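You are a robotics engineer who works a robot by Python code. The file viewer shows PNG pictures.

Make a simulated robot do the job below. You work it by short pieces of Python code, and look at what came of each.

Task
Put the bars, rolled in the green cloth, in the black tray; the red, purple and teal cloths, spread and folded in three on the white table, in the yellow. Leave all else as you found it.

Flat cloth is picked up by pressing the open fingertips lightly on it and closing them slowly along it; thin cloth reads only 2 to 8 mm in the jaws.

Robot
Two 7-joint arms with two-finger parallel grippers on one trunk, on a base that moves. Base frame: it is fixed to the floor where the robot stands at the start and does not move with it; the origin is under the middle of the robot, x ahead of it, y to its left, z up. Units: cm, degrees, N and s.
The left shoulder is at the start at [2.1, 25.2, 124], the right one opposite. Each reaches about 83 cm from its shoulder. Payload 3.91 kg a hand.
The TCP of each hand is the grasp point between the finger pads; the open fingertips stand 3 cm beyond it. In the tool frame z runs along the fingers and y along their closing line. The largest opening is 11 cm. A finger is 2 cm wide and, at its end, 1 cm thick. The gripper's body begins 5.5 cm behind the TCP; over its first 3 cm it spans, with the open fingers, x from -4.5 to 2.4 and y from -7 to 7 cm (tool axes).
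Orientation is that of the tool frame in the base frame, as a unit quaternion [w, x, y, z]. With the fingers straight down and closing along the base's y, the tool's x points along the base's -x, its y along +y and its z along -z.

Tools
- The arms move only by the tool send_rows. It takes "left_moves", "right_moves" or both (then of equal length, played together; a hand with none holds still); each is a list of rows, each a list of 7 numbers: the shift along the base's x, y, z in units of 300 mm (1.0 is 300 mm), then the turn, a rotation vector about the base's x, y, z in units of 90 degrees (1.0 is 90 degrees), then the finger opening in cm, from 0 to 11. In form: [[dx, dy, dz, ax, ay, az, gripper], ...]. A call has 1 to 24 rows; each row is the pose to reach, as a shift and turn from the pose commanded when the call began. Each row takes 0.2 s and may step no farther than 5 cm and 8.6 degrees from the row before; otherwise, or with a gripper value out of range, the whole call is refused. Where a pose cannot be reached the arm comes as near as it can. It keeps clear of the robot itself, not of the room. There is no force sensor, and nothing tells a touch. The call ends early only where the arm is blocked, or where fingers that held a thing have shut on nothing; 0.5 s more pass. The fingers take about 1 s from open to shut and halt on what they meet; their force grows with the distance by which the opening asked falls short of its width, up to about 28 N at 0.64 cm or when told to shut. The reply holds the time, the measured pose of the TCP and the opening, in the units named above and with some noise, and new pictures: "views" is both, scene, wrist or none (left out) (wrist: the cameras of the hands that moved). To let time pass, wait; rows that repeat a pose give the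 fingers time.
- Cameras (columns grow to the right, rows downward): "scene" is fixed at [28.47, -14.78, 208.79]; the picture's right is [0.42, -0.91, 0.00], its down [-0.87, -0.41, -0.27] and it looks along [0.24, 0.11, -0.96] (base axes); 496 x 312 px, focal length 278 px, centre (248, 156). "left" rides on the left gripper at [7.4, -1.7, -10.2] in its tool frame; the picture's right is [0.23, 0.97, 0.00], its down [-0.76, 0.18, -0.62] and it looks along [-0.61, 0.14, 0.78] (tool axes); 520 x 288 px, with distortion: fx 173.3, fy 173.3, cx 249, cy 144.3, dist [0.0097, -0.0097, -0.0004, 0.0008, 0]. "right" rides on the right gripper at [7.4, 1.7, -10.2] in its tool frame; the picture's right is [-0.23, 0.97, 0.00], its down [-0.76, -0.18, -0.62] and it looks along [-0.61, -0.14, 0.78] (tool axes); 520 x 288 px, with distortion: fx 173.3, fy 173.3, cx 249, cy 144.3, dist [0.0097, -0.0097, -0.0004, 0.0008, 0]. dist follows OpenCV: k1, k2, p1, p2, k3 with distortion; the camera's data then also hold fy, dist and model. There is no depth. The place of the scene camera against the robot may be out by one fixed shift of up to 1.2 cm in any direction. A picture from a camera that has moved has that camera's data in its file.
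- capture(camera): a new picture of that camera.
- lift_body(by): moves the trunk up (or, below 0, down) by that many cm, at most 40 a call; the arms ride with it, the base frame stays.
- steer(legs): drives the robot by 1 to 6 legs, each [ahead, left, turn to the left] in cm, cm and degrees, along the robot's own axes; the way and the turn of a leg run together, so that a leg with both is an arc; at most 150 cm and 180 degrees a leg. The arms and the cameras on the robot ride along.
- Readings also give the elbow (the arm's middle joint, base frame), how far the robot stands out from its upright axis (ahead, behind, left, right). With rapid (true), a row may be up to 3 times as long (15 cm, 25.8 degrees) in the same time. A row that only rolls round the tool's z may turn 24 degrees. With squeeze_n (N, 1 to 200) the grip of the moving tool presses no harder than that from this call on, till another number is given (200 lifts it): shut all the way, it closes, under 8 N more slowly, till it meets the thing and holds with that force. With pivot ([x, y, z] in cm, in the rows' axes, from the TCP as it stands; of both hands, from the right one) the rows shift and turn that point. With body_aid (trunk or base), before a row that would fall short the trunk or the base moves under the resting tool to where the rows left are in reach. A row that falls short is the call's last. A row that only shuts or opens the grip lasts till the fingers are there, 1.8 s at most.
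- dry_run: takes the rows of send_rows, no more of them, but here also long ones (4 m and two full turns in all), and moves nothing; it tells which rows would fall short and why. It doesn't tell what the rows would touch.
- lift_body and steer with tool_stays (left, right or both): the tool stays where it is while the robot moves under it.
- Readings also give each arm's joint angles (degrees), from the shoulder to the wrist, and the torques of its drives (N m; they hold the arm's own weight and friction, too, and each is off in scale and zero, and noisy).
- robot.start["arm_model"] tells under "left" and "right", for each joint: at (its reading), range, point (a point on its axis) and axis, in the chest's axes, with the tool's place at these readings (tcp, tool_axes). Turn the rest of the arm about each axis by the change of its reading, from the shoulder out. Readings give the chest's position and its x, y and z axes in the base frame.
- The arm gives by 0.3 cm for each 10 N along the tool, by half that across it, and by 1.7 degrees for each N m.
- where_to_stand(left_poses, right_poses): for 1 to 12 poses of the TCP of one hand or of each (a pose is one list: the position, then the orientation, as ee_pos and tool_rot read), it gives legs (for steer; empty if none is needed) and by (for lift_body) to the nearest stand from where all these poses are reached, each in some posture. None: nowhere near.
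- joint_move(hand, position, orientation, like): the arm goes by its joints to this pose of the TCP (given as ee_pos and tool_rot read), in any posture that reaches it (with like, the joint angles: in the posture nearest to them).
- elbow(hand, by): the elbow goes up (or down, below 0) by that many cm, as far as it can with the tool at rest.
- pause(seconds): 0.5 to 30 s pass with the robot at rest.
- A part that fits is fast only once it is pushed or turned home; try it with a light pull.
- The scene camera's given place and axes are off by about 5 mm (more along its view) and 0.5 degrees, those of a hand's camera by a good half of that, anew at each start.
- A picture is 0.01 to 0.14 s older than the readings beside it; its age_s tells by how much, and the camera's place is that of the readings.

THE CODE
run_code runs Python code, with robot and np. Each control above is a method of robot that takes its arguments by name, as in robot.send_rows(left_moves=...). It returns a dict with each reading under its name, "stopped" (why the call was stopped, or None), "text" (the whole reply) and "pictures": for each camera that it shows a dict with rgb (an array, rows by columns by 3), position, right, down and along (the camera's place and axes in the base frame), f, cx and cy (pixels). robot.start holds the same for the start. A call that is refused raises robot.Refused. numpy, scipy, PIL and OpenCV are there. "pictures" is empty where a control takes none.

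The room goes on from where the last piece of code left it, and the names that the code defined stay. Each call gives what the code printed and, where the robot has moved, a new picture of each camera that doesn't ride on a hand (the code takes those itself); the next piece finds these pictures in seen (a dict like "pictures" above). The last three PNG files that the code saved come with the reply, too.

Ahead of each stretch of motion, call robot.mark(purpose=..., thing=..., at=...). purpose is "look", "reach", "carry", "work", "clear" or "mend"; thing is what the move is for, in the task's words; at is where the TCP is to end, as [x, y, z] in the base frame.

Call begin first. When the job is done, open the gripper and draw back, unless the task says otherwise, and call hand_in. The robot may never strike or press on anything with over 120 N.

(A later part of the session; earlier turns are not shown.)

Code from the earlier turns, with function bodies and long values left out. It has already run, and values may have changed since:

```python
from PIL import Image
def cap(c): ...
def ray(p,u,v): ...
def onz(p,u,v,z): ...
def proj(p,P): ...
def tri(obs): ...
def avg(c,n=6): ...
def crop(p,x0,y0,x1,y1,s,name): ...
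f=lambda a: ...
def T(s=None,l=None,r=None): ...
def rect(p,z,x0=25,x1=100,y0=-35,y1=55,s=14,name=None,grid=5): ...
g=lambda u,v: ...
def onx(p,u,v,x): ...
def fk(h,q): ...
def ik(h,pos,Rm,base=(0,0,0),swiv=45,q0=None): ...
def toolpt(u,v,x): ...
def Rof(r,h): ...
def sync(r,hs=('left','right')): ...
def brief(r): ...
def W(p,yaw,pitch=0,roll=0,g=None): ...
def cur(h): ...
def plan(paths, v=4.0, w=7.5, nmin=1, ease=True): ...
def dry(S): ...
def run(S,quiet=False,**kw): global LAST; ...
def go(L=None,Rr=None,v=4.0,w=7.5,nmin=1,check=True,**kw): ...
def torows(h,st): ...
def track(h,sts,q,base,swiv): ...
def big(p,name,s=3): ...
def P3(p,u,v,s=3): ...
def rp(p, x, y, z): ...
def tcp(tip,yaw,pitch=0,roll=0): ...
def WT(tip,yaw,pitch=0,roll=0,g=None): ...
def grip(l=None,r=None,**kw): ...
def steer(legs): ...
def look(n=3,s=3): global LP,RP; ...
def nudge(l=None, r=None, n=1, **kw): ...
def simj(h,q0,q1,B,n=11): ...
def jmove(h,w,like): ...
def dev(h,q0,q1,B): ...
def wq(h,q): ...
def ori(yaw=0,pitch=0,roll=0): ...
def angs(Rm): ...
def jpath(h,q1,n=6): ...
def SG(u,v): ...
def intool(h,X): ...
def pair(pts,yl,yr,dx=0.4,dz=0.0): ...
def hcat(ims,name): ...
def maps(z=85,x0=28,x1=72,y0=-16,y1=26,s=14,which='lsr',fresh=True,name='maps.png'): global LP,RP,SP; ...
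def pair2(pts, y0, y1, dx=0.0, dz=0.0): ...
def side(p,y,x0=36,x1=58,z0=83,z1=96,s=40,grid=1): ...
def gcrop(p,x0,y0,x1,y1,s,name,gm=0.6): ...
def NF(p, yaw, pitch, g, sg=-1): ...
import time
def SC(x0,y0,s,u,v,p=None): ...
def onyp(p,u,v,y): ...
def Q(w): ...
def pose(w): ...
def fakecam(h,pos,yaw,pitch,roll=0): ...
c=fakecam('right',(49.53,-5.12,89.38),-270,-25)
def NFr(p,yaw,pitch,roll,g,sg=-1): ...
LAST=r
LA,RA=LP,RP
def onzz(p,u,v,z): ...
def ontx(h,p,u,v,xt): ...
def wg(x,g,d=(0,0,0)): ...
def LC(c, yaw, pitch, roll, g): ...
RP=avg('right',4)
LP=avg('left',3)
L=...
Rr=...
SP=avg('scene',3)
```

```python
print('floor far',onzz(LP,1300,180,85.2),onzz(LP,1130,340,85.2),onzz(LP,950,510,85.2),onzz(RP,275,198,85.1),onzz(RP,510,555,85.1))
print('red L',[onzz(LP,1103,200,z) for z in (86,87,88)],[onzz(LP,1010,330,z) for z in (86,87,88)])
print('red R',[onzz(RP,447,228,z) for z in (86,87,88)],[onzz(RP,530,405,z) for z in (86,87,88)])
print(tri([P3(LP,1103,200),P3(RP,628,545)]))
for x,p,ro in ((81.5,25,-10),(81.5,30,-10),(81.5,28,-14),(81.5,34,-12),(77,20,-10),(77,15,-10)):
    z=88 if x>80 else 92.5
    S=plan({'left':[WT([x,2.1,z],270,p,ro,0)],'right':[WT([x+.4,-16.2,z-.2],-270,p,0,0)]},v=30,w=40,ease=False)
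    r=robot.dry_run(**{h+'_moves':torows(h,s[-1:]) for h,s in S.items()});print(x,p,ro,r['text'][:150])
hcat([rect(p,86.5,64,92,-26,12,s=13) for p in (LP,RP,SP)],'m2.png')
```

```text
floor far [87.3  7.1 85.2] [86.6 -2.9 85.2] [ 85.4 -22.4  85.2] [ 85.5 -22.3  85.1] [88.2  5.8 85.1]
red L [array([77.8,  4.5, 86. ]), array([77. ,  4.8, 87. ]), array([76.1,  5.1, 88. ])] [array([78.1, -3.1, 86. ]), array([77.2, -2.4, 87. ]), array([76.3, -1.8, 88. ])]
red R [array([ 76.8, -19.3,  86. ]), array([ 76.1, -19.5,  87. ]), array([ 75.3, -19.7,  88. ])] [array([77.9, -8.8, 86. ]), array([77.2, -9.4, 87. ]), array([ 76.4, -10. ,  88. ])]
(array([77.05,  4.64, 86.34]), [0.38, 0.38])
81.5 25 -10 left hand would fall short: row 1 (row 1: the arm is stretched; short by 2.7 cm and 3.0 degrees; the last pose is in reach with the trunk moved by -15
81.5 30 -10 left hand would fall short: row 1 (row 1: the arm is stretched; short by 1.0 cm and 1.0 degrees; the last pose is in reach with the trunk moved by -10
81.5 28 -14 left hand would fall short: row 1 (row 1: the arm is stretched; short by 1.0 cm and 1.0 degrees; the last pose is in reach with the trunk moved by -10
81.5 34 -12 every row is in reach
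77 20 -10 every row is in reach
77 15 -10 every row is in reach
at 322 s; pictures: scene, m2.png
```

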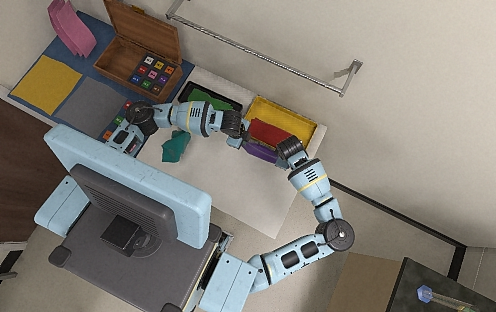

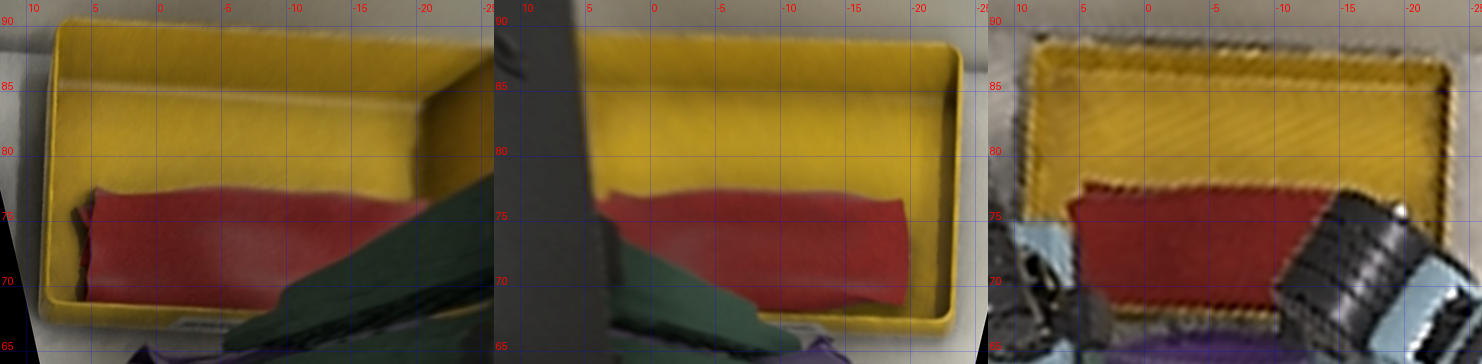

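```python
robot.mark(purpose='carry',thing='purple cloth',at=[80.2,2.7,90.6])
pts=[(67.5,96.8,9,7),(72.6,95.6,14,9),(76.3,92.6,21,12),(79.6,89.9,29,15),(81.9,88.2,35,18)]
L=[WT([x,2.1+0.05*i,z],270,pl,-10-0.5*i,0) for i,(x,z,pl,pr) in enumerate(pts)]
Rr=[WT([x+0.3-0.22*i,-16.2+0.05*i,z-.2],-270,pr,0,0) for i,(x,z,pl,pr) in enumerate(pts)]
r=go(L,Rr,v=[2.2,2.0,1.4,1.2,1.0],w=4)
look(3)
```

```text
dry 15 rows: every row is in reach
t 325.2 stopped None
left [80.35, 2.94, 90.6] err [ 0.13  0.02 -0.  ] [ 0.3  0.1 -0.1] gap 0.42 q [83.2, -12.9, -88.2, 25.6, 59.3, -42.3, -45.3] tau [21.57, -3.23, 3.82, 1.03, -0.11, 0.46, -0.02] elb [45.01, 23.4, 113.9]
right [80.48, -15.9, 90.87] err [0.09 0.1  0.02] [-0.1  0.   0.2] gap 0.38 q [85.0, 21.0, -82.2, 45.2, 69.1, -63.6, -63.0] tau [26.84, 2.39, 6.53, 1.4, -0.3, 0.35, 0.11] elb [46.01, -25.81, 115.0]
at 325 s; pictures: scene, left.png, right.png
```

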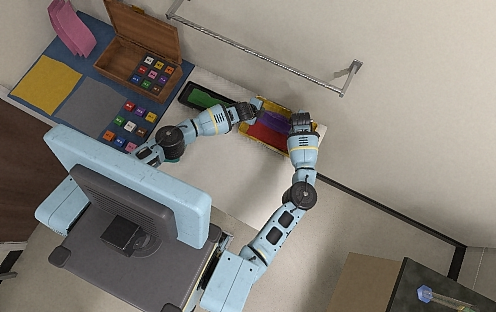

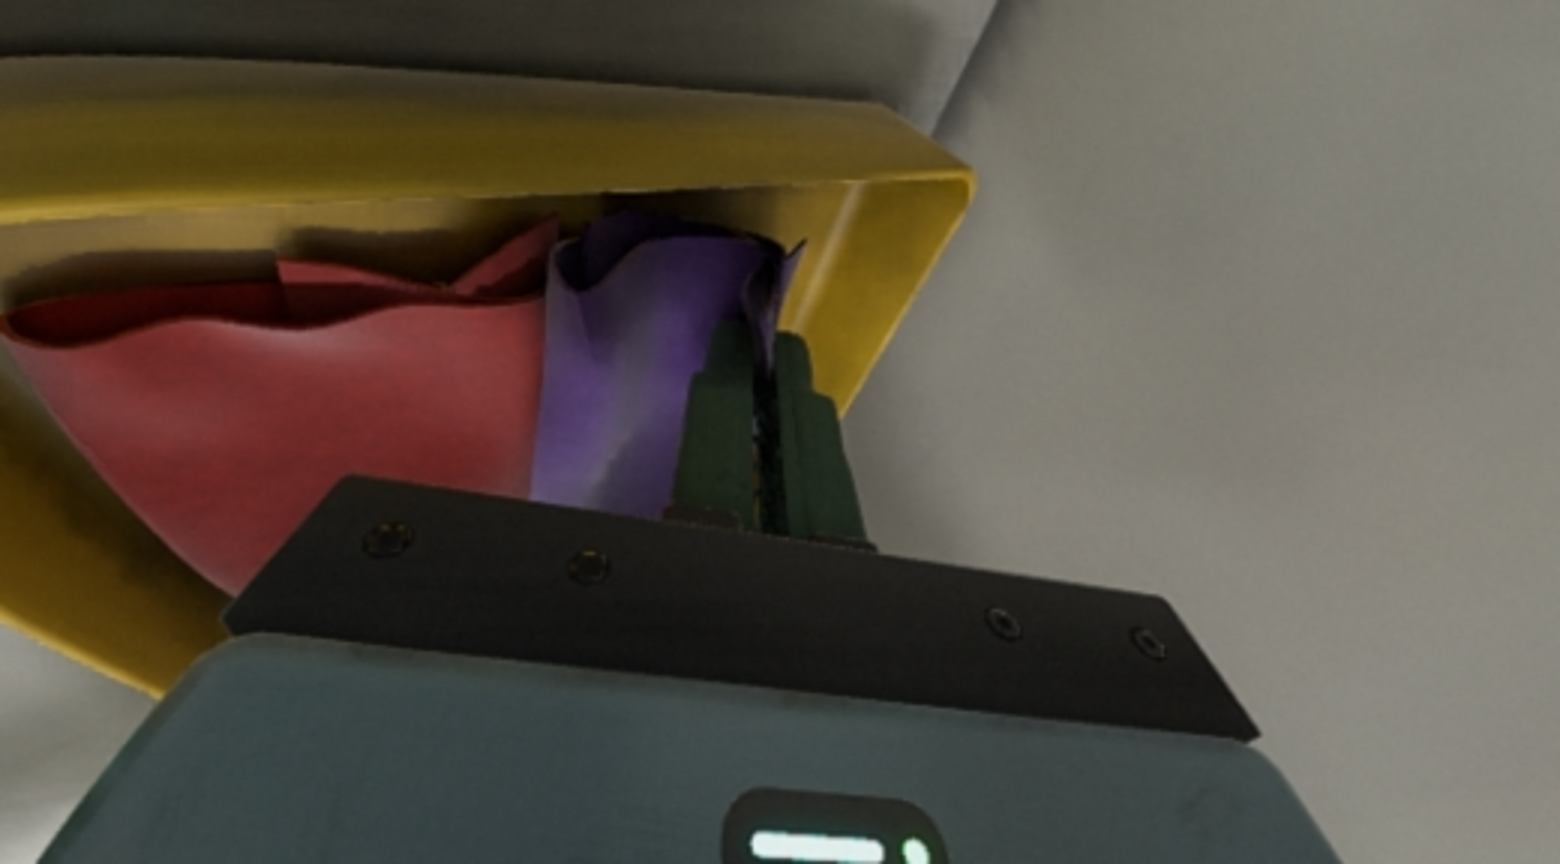

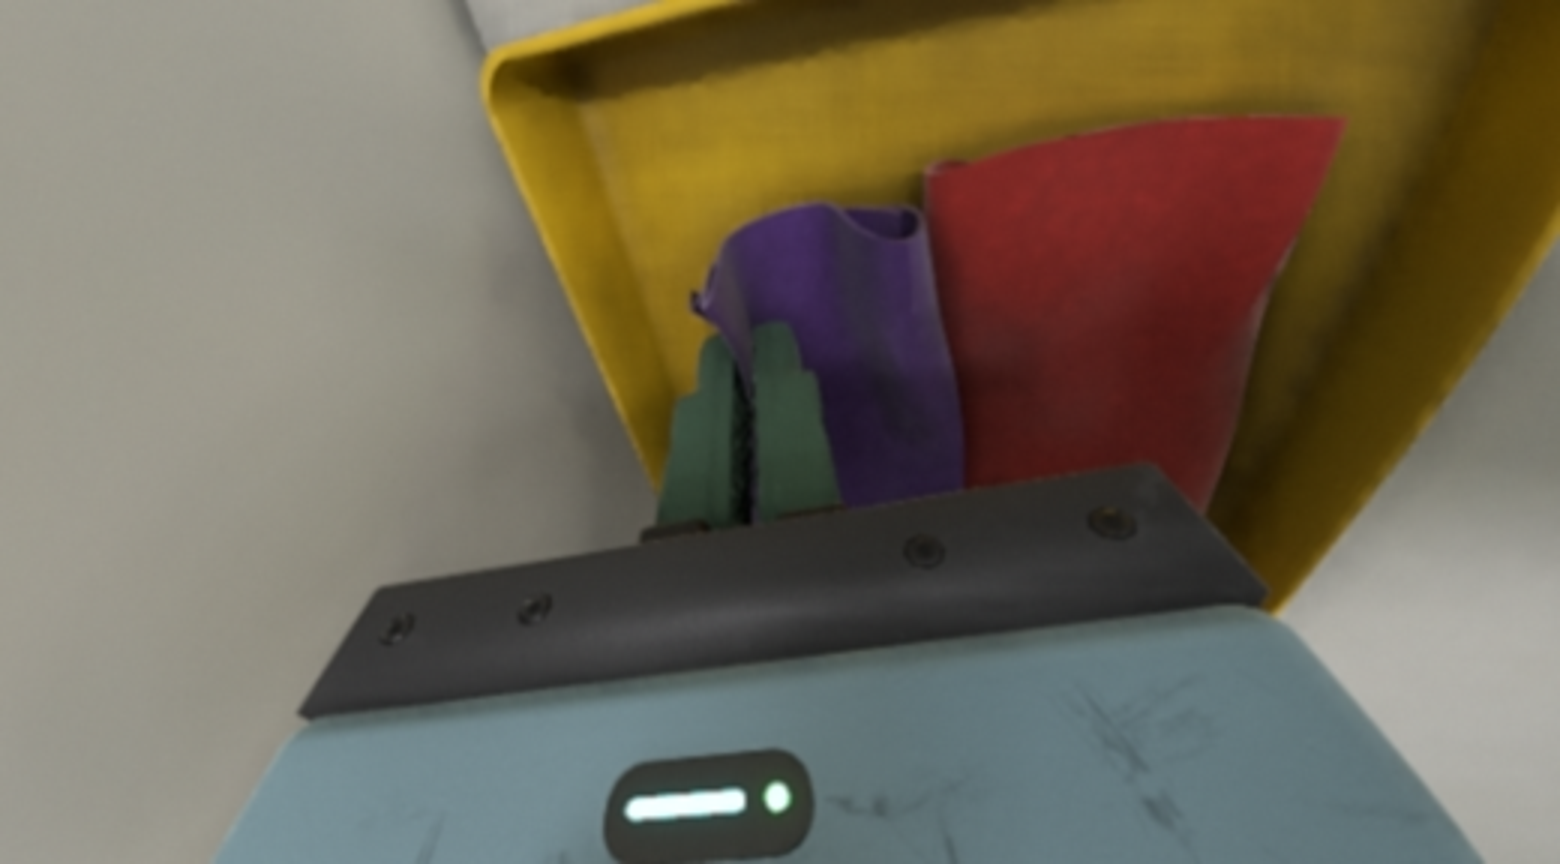

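```python
a=side(LP,5.0,67,89,83,93,s=60);a.save('sideL.png')
b=side(RP,-19.2,67,89,83,93,s=60);b.save('sideR.png')
hcat([gcrop(LP,150,50,290,180,5,None),gcrop(RP,200,40,340,170,5,None)],'crop.png')
```

```text
at 325 s; pictures: sideL.png, sideR.png, crop.png
```

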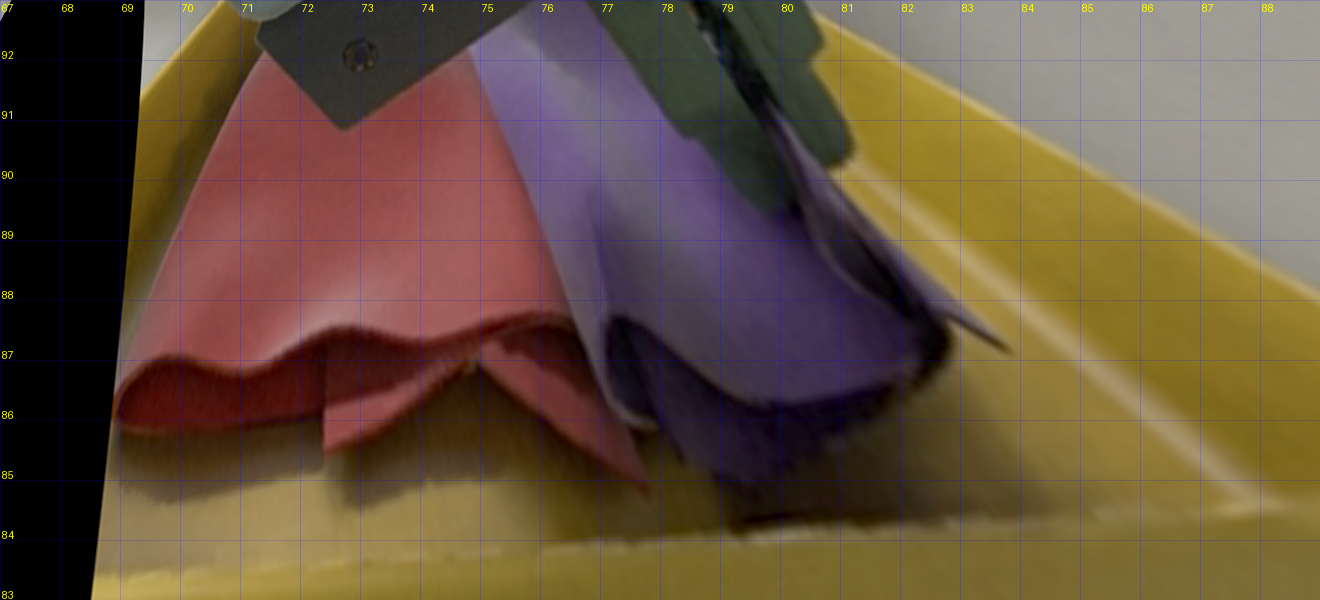

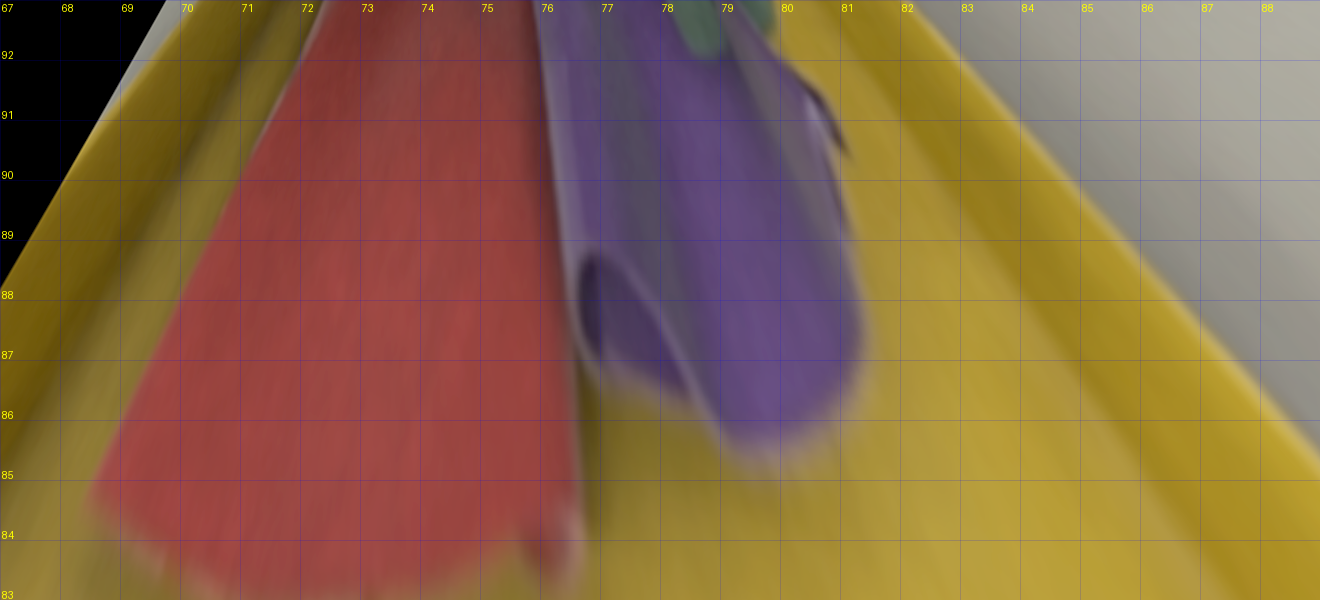

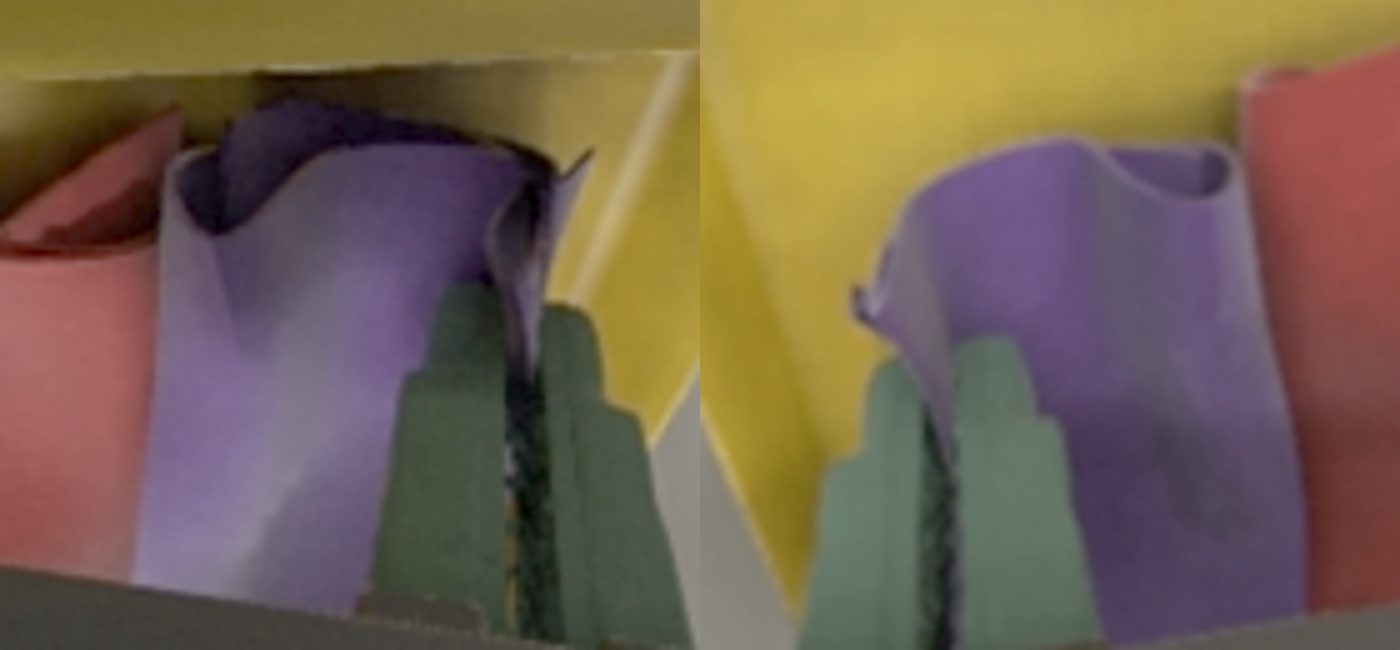

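```python
robot.mark(purpose='clear',thing='purple cloth',at=[80.4,3,94])
L=[WT([82.2,2.3,88.6],270,35,-12,2.4),WT([82.3,2.3,89.8],270,33,-12,5.5),WT([81.8,2.3,91.8],270,28,-12,8)]
Rr=[WT([81.8,-16.0,88.3],-270,18,0,2.4),WT([82.1,-16.0,89.3],-270,18,0,5.5),WT([81.8,-16.0,91.5],-270,18,0,8)]
r=go(L,Rr,v=1.2,w=4)
look(3)
```

```text
dry 5 rows: left hand would fall short: row 5 (row 5: the arm would meet the robot's body; short by 0.3 cm and 1.0 degrees; the last pose is in reach with the trunk moved by -10.0 cm; with body_aid the robot looks for a place from which the rows are in reach)
Traceback (most recent call last):
  File "code166", line 4, in <module>
    r=go(L,Rr,v=1.2,w=4)
  File "code9", line 65, in go
    if check and not dry(S): raise RuntimeError('dry')
                             ^^^^^^^^^^^^^^^^^^^^^^^^^
RuntimeError: dry
at 325 s; pictures: scene
```

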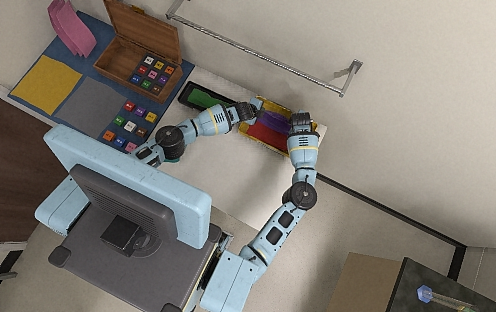

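```python
L=[WT([82.2,2.3,88.6],270,35,-12,2.4),WT([82.2,2.4,89.8],270,34,-12,5.5),WT([81.5,2.8,91.8],270,31,-12,8)]
Rr=[WT([81.8,-16.0,88.3],-270,18,0,2.4),WT([82.1,-16.0,89.3],-270,18,0,5.5),WT([81.6,-16.0,91.5],-270,18,0,8)]
r=go(L,Rr,v=1.2,w=4)
look(3)
```

```text
dry 5 rows: every row is in reach
t 326.8 stopped None
left [80.01, 3.46, 94.26] err [ 0.02  0.04 -0.06] [ 0.  -0.2 -0. ] gap 7.98 q [87.7, -8.7, -89.1, 33.8, 64.6, -49.4, -43.7] tau [22.54, -2.71, 4.68, 0.61, -0.11, 0.33, -0.05] elb [46.29, 25.8, 116.11]
right [80.7, -15.91, 94.38] err [0.03 0.09 0.03] [-0.1 -0.1  0.1] gap 8.05 q [87.6, 22.5, -81.1, 48.4, 69.3, -67.4, -62.1] tau [27.31, 1.0, 7.19, 0.62, -0.13, 0.26, 0.03] elb [46.2, -26.6, 116.59]
at 327 s; pictures: scene, left.png, right.png
```

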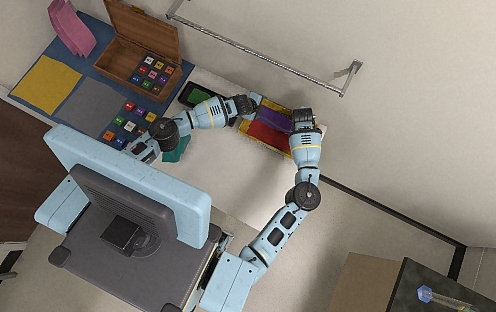

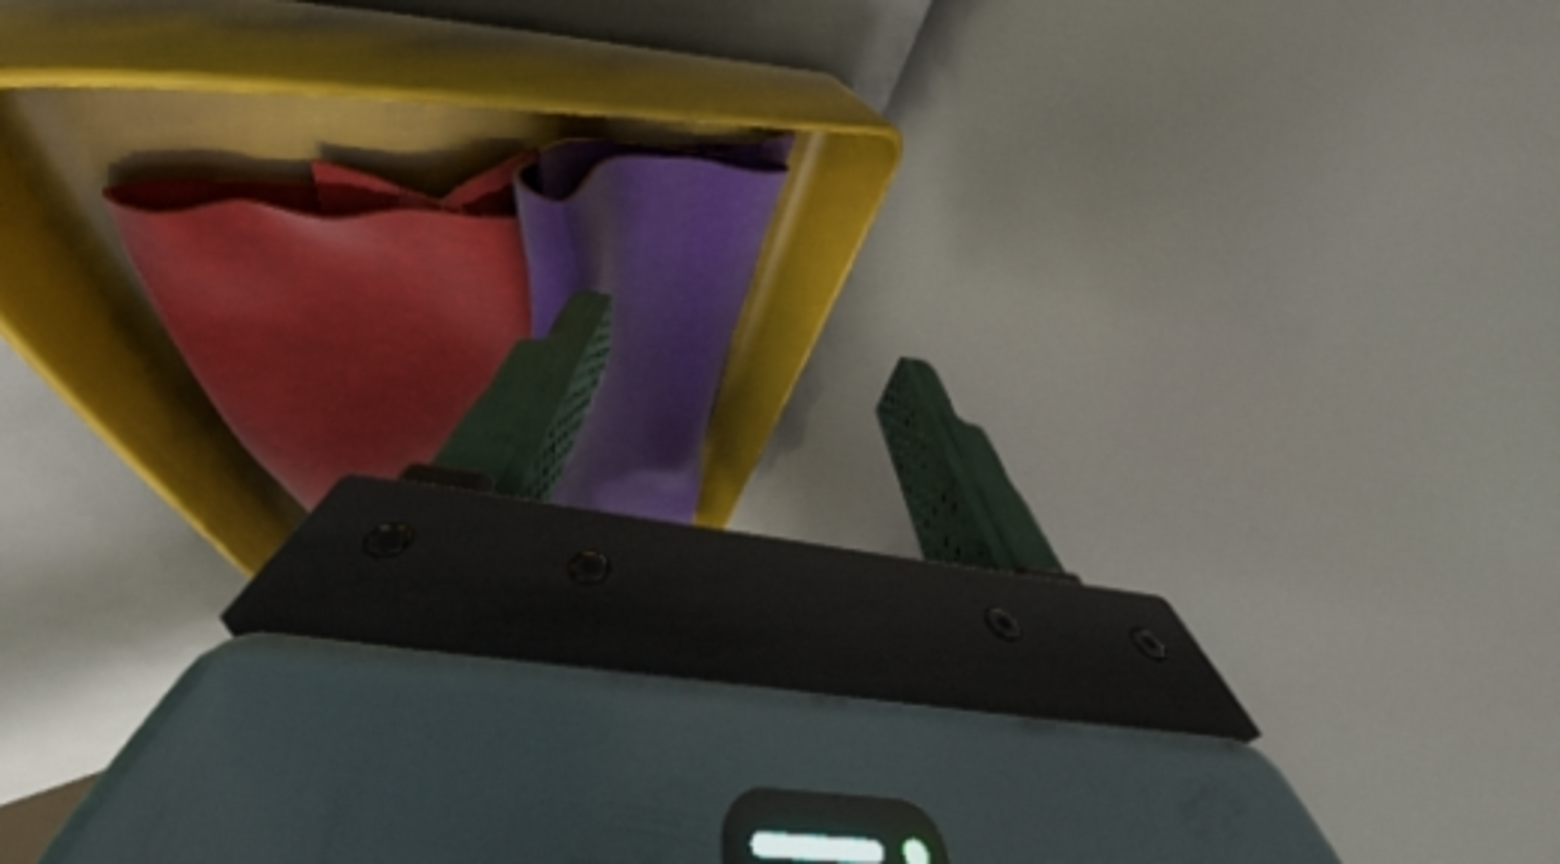

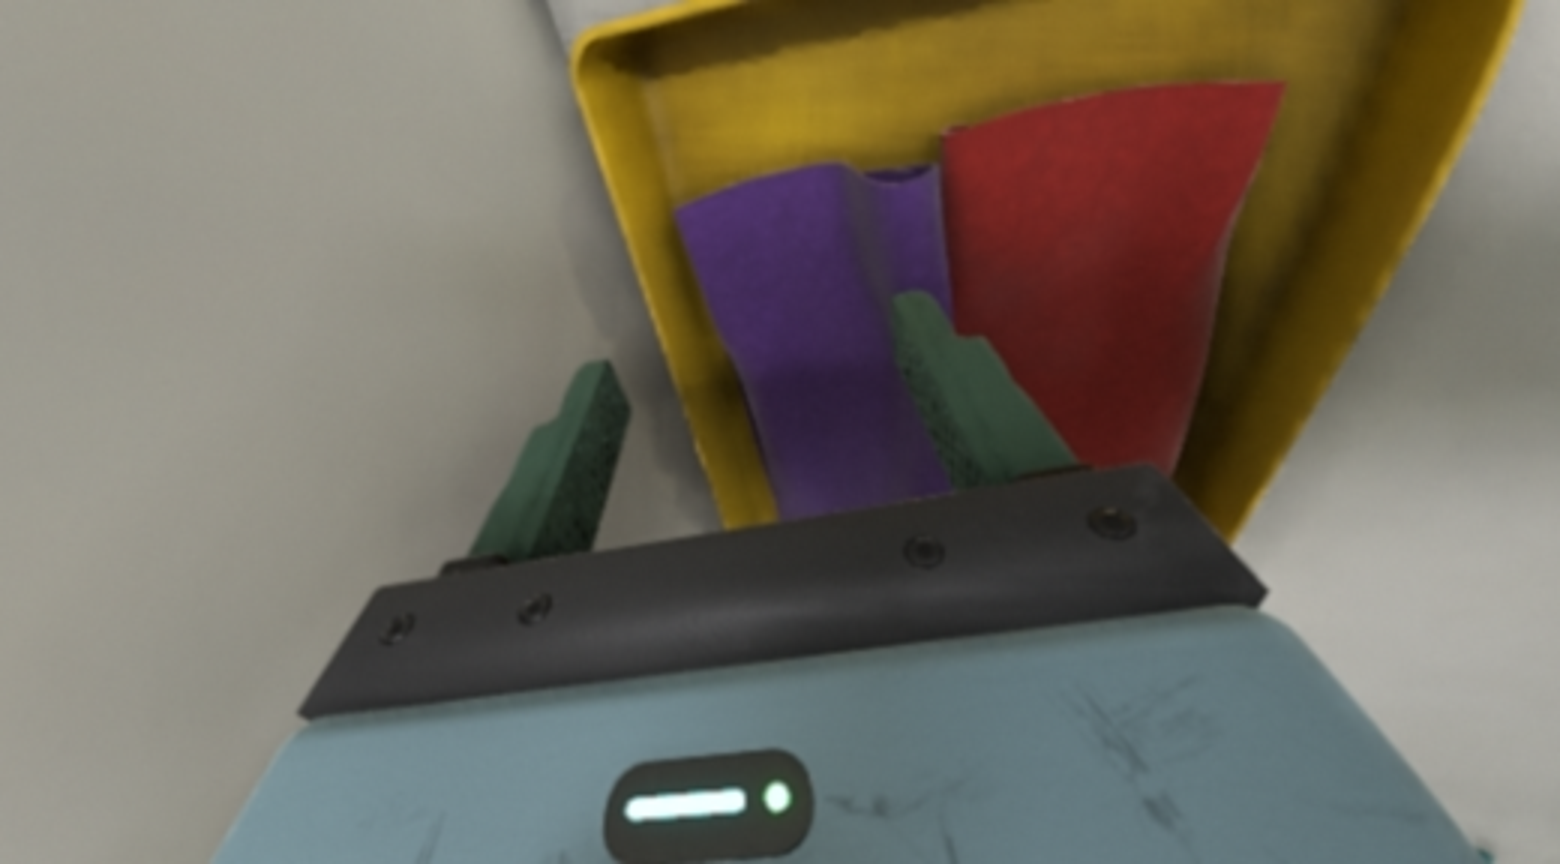

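```python
LP=avg('left',6);RP=avg('right',6)
a=side(LP,5.0,67,89,83,91,s=60);b=side(RP,-19.2,67,89,82,90,s=60)
o=Image.new('RGB',(a.width,a.height+b.height));o.paste(a,(0,0));o.paste(b,(0,a.height));o.save('side.png')
gcrop(LP,25,35,285,100,6,'crop.png',0.55)
SP=avg('scene',6)
hcat([rect(p,86.3,64,92,-26,12,s=13) for p in (LP,RP,SP)],'m2.png')
```

```text
at 327 s; pictures: side.png, crop.png, m2.png
```

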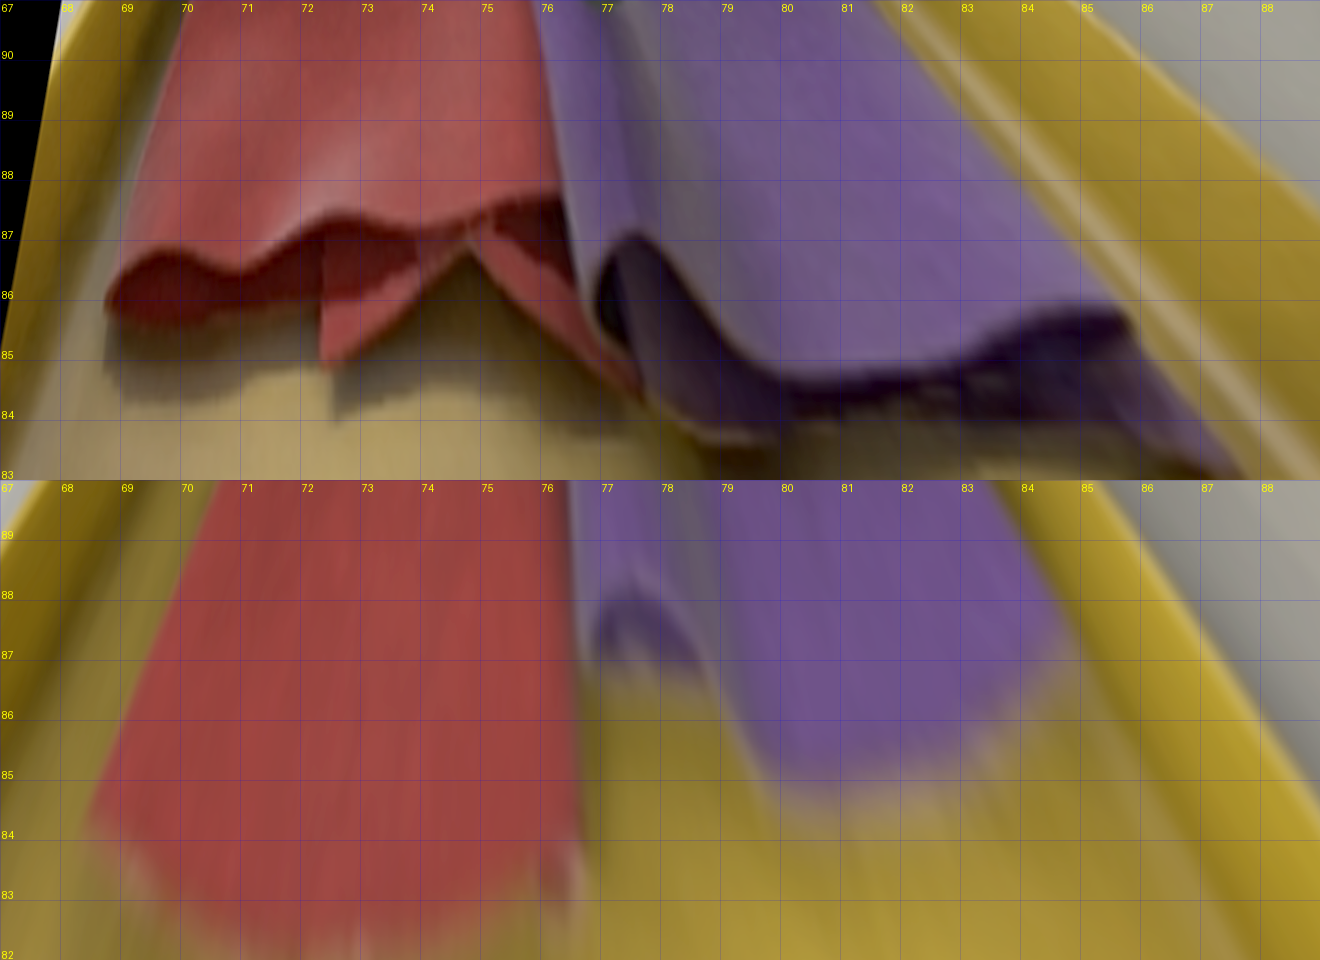

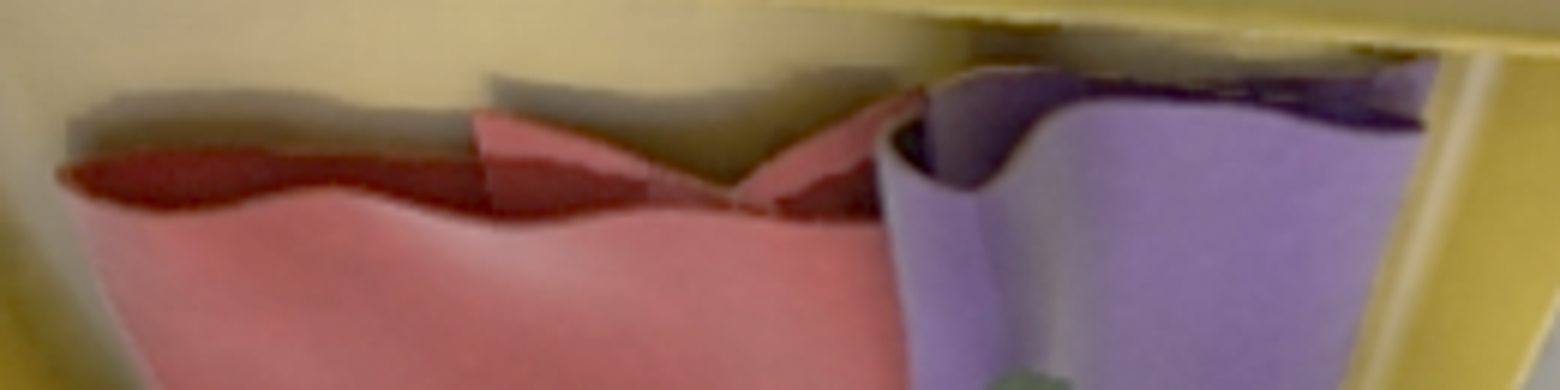

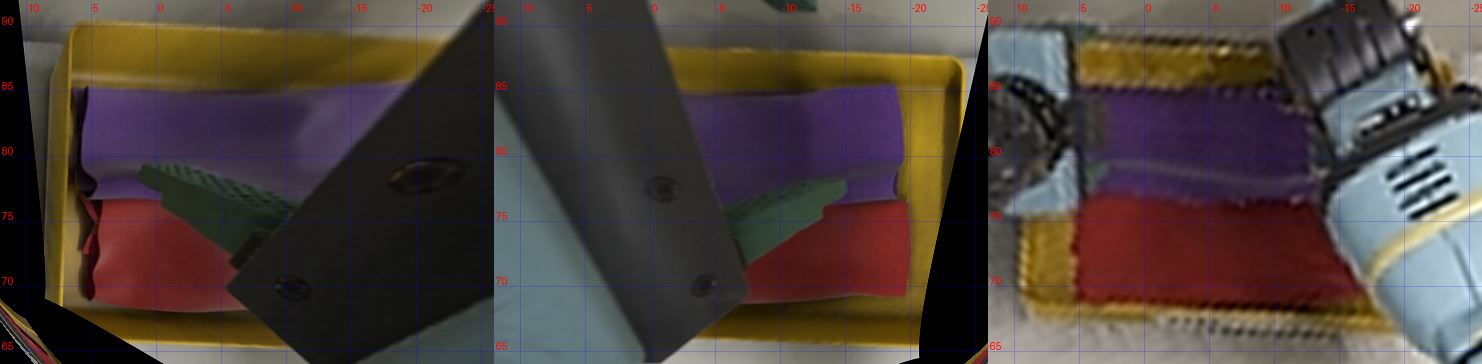

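```python
import os,glob
for k,v in list(globals().items()):
    if isinstance(v,dict) and 'rgb' in v:
        a=v['rgb'].astype(int);red=((a[...,0]>70)&(a[...,0]>1.8*a[...,1])&(a[...,0]>1.8*a[...,2])).mean()
        print(k,np.round(v['position'],1),round(red,3))
print([(f,round(time.time()-os.path.getmtime(f))) for f in glob.glob('*.png')])
```

```text
c [ 52.3 -12.6  99.3] 0.032
S0 [ 28.5 -14.8 208.8] 0.01
L0 [ 21.    7.9 155.6] 0.001
R0 [ 21.   -8.8 152. ] 0.002
S1 [ 28.5 -14.8 208.8] 0.009
L1 [ 42.8  16.5 155.7] 0.007
R1 [ 42.8  -0.3 152.1] 0.009
S2 [ 28.5 -14.8 208.8] 0.009
L3 [83.4  9.8 99.1] 0.0
R3 [ 51.  -20.6  98.8] 0.0
L4 [ 82.4  15.8 100. ] 0.0
R4 [ 57.6  12.3 100.2] 0.0
L5 [79.4 15.6 98.4] 0.0
R5 [ 56.1   4.1 105.2] 0.0
L6 [ 84.2  15.6 100.4] 0.0
L7 [ 55.   -2.3 100.8] 0.0
L8 [55.2 -1.7 99.6] 0.0
L9 [ 53.2  17.7 107.8] 0.0
L10 [ 40.3  17.7 107.8] 0.001
R10 [ 42.2  -7.1 107.2] 0.0
L11 [39.  18.5 98.9] 0.0
R11 [42.1 -7.4 97.9] 0.0
L12 [ 53.3  -1.9 100.8] 0.0
R13 [ 55.6  12.3 101.2] 0.0
R14 [ 59.    4.1 105.2] 0.0
S3 [ 28.5 -14.8 208.8] 0.009
LP [ 74.1  12.8 100.7] 0.064
RP [ 75.9 -23.4 103.5] 0.065
LPo [39.7  9.9 98.7] 0.0
RPo [39.8  3.5 98.4] 0.0
S4 [ 28.5 -14.8 208.8] 0.009
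LA [ 62.1  12.9 114.3] 0.04
RA [ 61.2 -24.5 115.7] 0.036
LB [ 68.2  13.6 104.8] 0.0
RB [ 66.6 -24.3 102.3] 0.0
SP [ 28.5 -14.8 208.8] 0.005
RC [ 70.  -24.6 106.6] 0.0
[('crop.png', 34), ('r.png', 990), ('tray.png', 1619), ('m2.png', 32), ('sideL.png', 103), ('c.png', 812), ('s.png', 746), ('scene.png', 220), ('sc.png', 2823), ('maps.png', 597), ('l.png', 1768), ('left.png', 48), ('sideR.png', 103), ('side.png', 34), ('right.png', 48)]
at 327 s; pictures: none, as the robot has not moved
```

```python
big(LA,'left.png',3);big(c,'right.png',3);Image.open('tray.png').save('t2.png')
```

```text
at 327 s; pictures: left.png, right.png, t2.png
```

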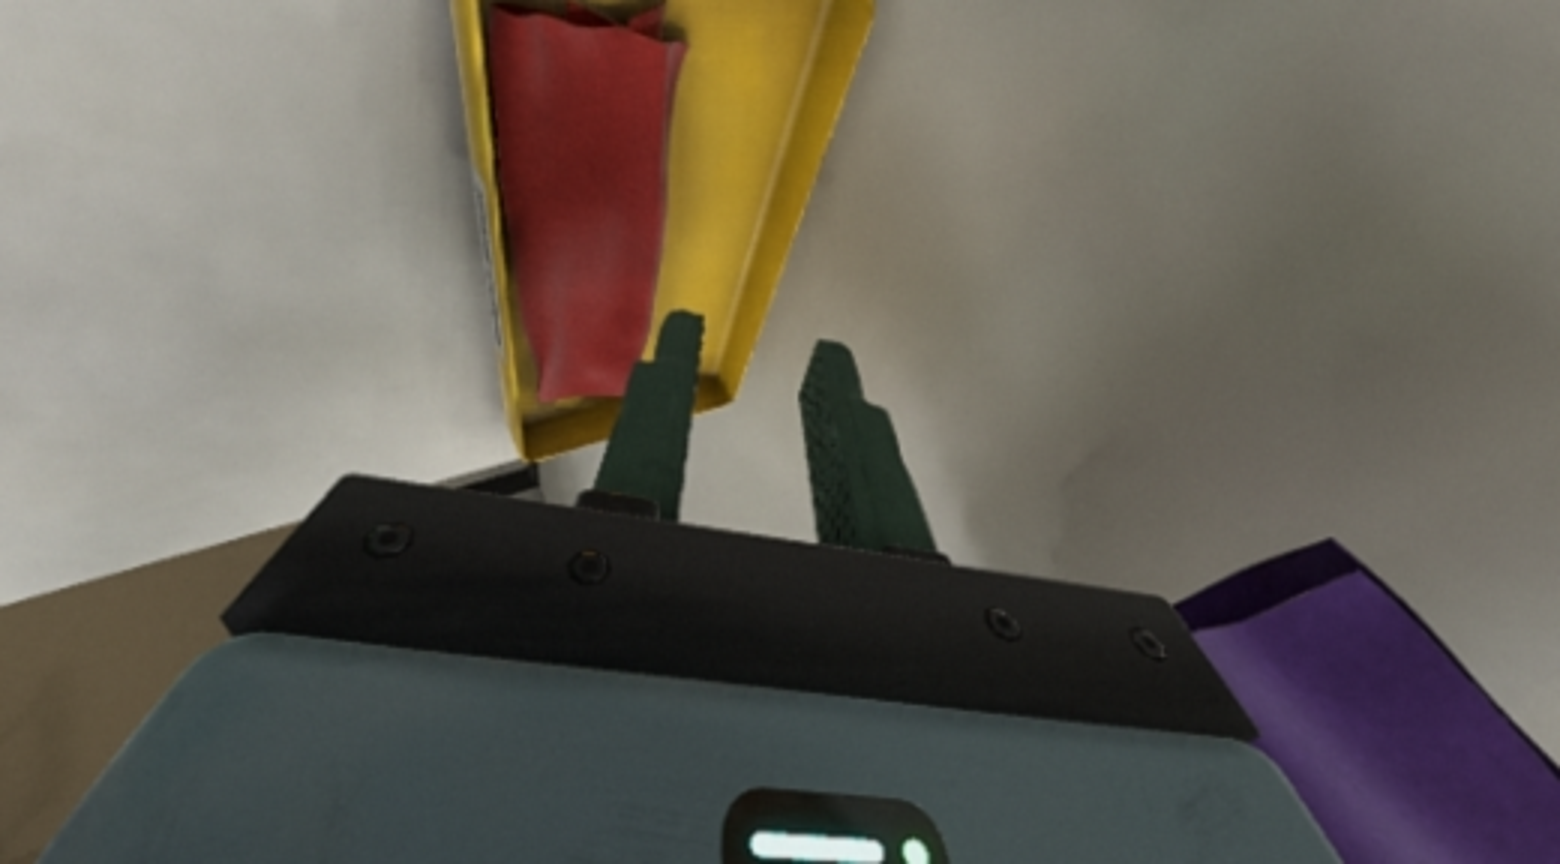

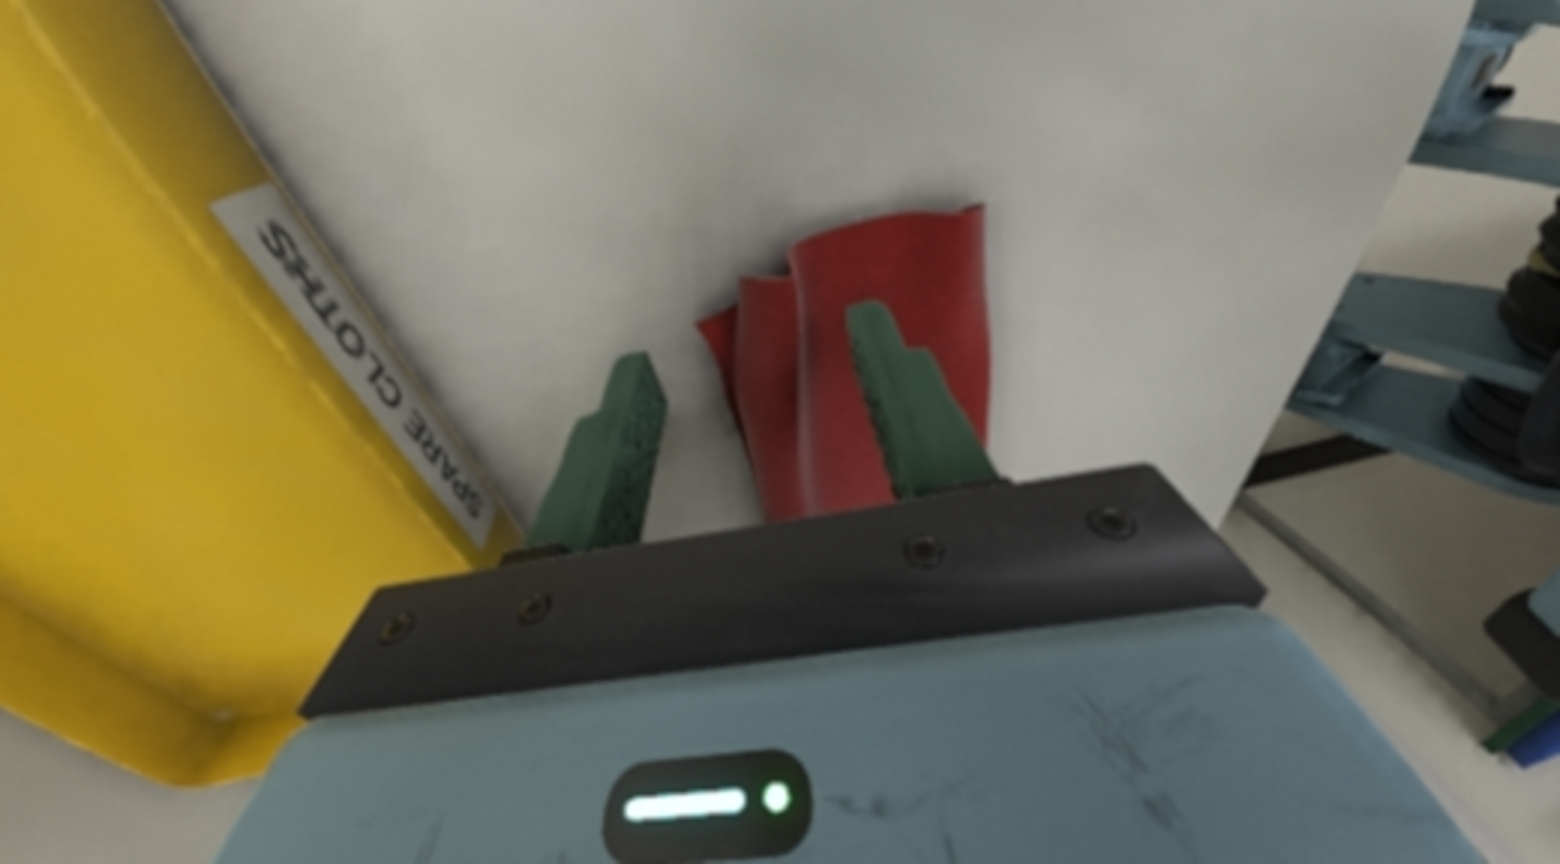

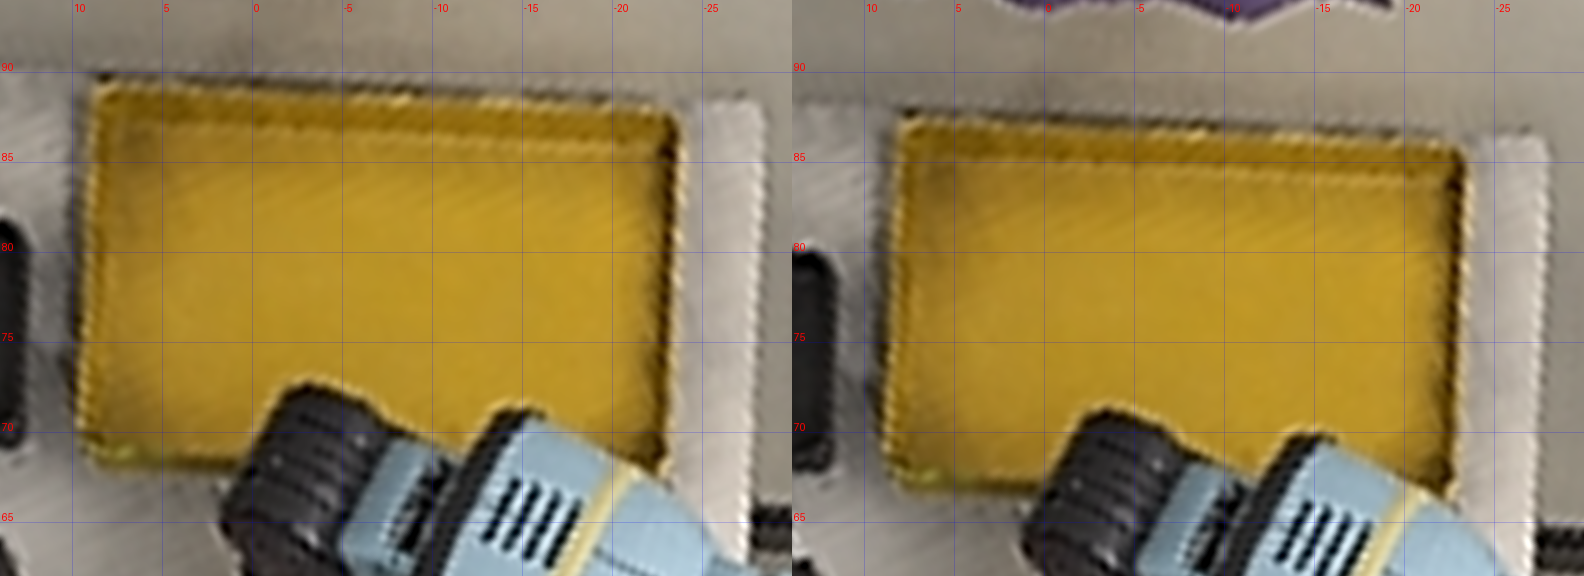

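```python
print({k:(v if k!='rgb' else None) for k,v in c.items()})
for u,v,z in [(697,322,84.85),(740,277,85.6),(790,248,86.3),(985,205,85.8),(765,515,85.3),(803,400,86.5)]: print(u,v,onzz(c,u,v,z))
gcrop(c,215,55,345,175,9,'crop.png',0.6)
import sys,linecache
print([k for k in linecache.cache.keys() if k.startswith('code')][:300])
```

```text
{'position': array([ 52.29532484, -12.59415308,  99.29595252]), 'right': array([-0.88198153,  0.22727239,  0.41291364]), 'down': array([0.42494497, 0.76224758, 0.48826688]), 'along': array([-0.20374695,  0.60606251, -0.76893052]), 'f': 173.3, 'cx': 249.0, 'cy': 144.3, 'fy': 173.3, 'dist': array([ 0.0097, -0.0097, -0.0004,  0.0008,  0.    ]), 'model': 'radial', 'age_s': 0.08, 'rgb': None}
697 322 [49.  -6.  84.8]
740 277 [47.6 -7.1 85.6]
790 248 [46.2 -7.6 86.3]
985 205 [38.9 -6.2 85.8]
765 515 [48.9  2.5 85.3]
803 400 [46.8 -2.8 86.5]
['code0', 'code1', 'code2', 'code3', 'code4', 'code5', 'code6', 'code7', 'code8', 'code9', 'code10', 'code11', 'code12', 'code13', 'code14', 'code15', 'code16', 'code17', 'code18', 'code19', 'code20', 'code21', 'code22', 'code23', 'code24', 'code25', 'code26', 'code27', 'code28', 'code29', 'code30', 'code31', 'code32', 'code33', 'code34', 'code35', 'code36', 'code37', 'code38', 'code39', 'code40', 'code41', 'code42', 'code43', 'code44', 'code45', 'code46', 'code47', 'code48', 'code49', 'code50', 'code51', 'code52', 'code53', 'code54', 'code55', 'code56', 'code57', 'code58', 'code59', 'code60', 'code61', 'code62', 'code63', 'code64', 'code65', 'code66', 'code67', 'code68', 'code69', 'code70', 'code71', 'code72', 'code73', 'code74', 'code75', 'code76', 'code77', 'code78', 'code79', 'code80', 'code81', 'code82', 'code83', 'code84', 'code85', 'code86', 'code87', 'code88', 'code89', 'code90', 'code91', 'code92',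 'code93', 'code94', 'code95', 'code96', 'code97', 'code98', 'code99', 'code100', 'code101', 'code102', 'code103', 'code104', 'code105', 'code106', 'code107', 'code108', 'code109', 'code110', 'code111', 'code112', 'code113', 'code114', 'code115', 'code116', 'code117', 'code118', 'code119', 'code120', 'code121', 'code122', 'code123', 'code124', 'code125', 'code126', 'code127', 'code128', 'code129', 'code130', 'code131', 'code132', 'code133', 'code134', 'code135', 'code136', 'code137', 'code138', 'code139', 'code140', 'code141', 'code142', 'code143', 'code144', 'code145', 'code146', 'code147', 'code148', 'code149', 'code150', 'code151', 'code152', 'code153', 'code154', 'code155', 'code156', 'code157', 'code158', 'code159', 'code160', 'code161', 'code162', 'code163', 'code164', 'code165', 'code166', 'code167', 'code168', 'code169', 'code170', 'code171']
at 327 s; pictures: crop.png
```

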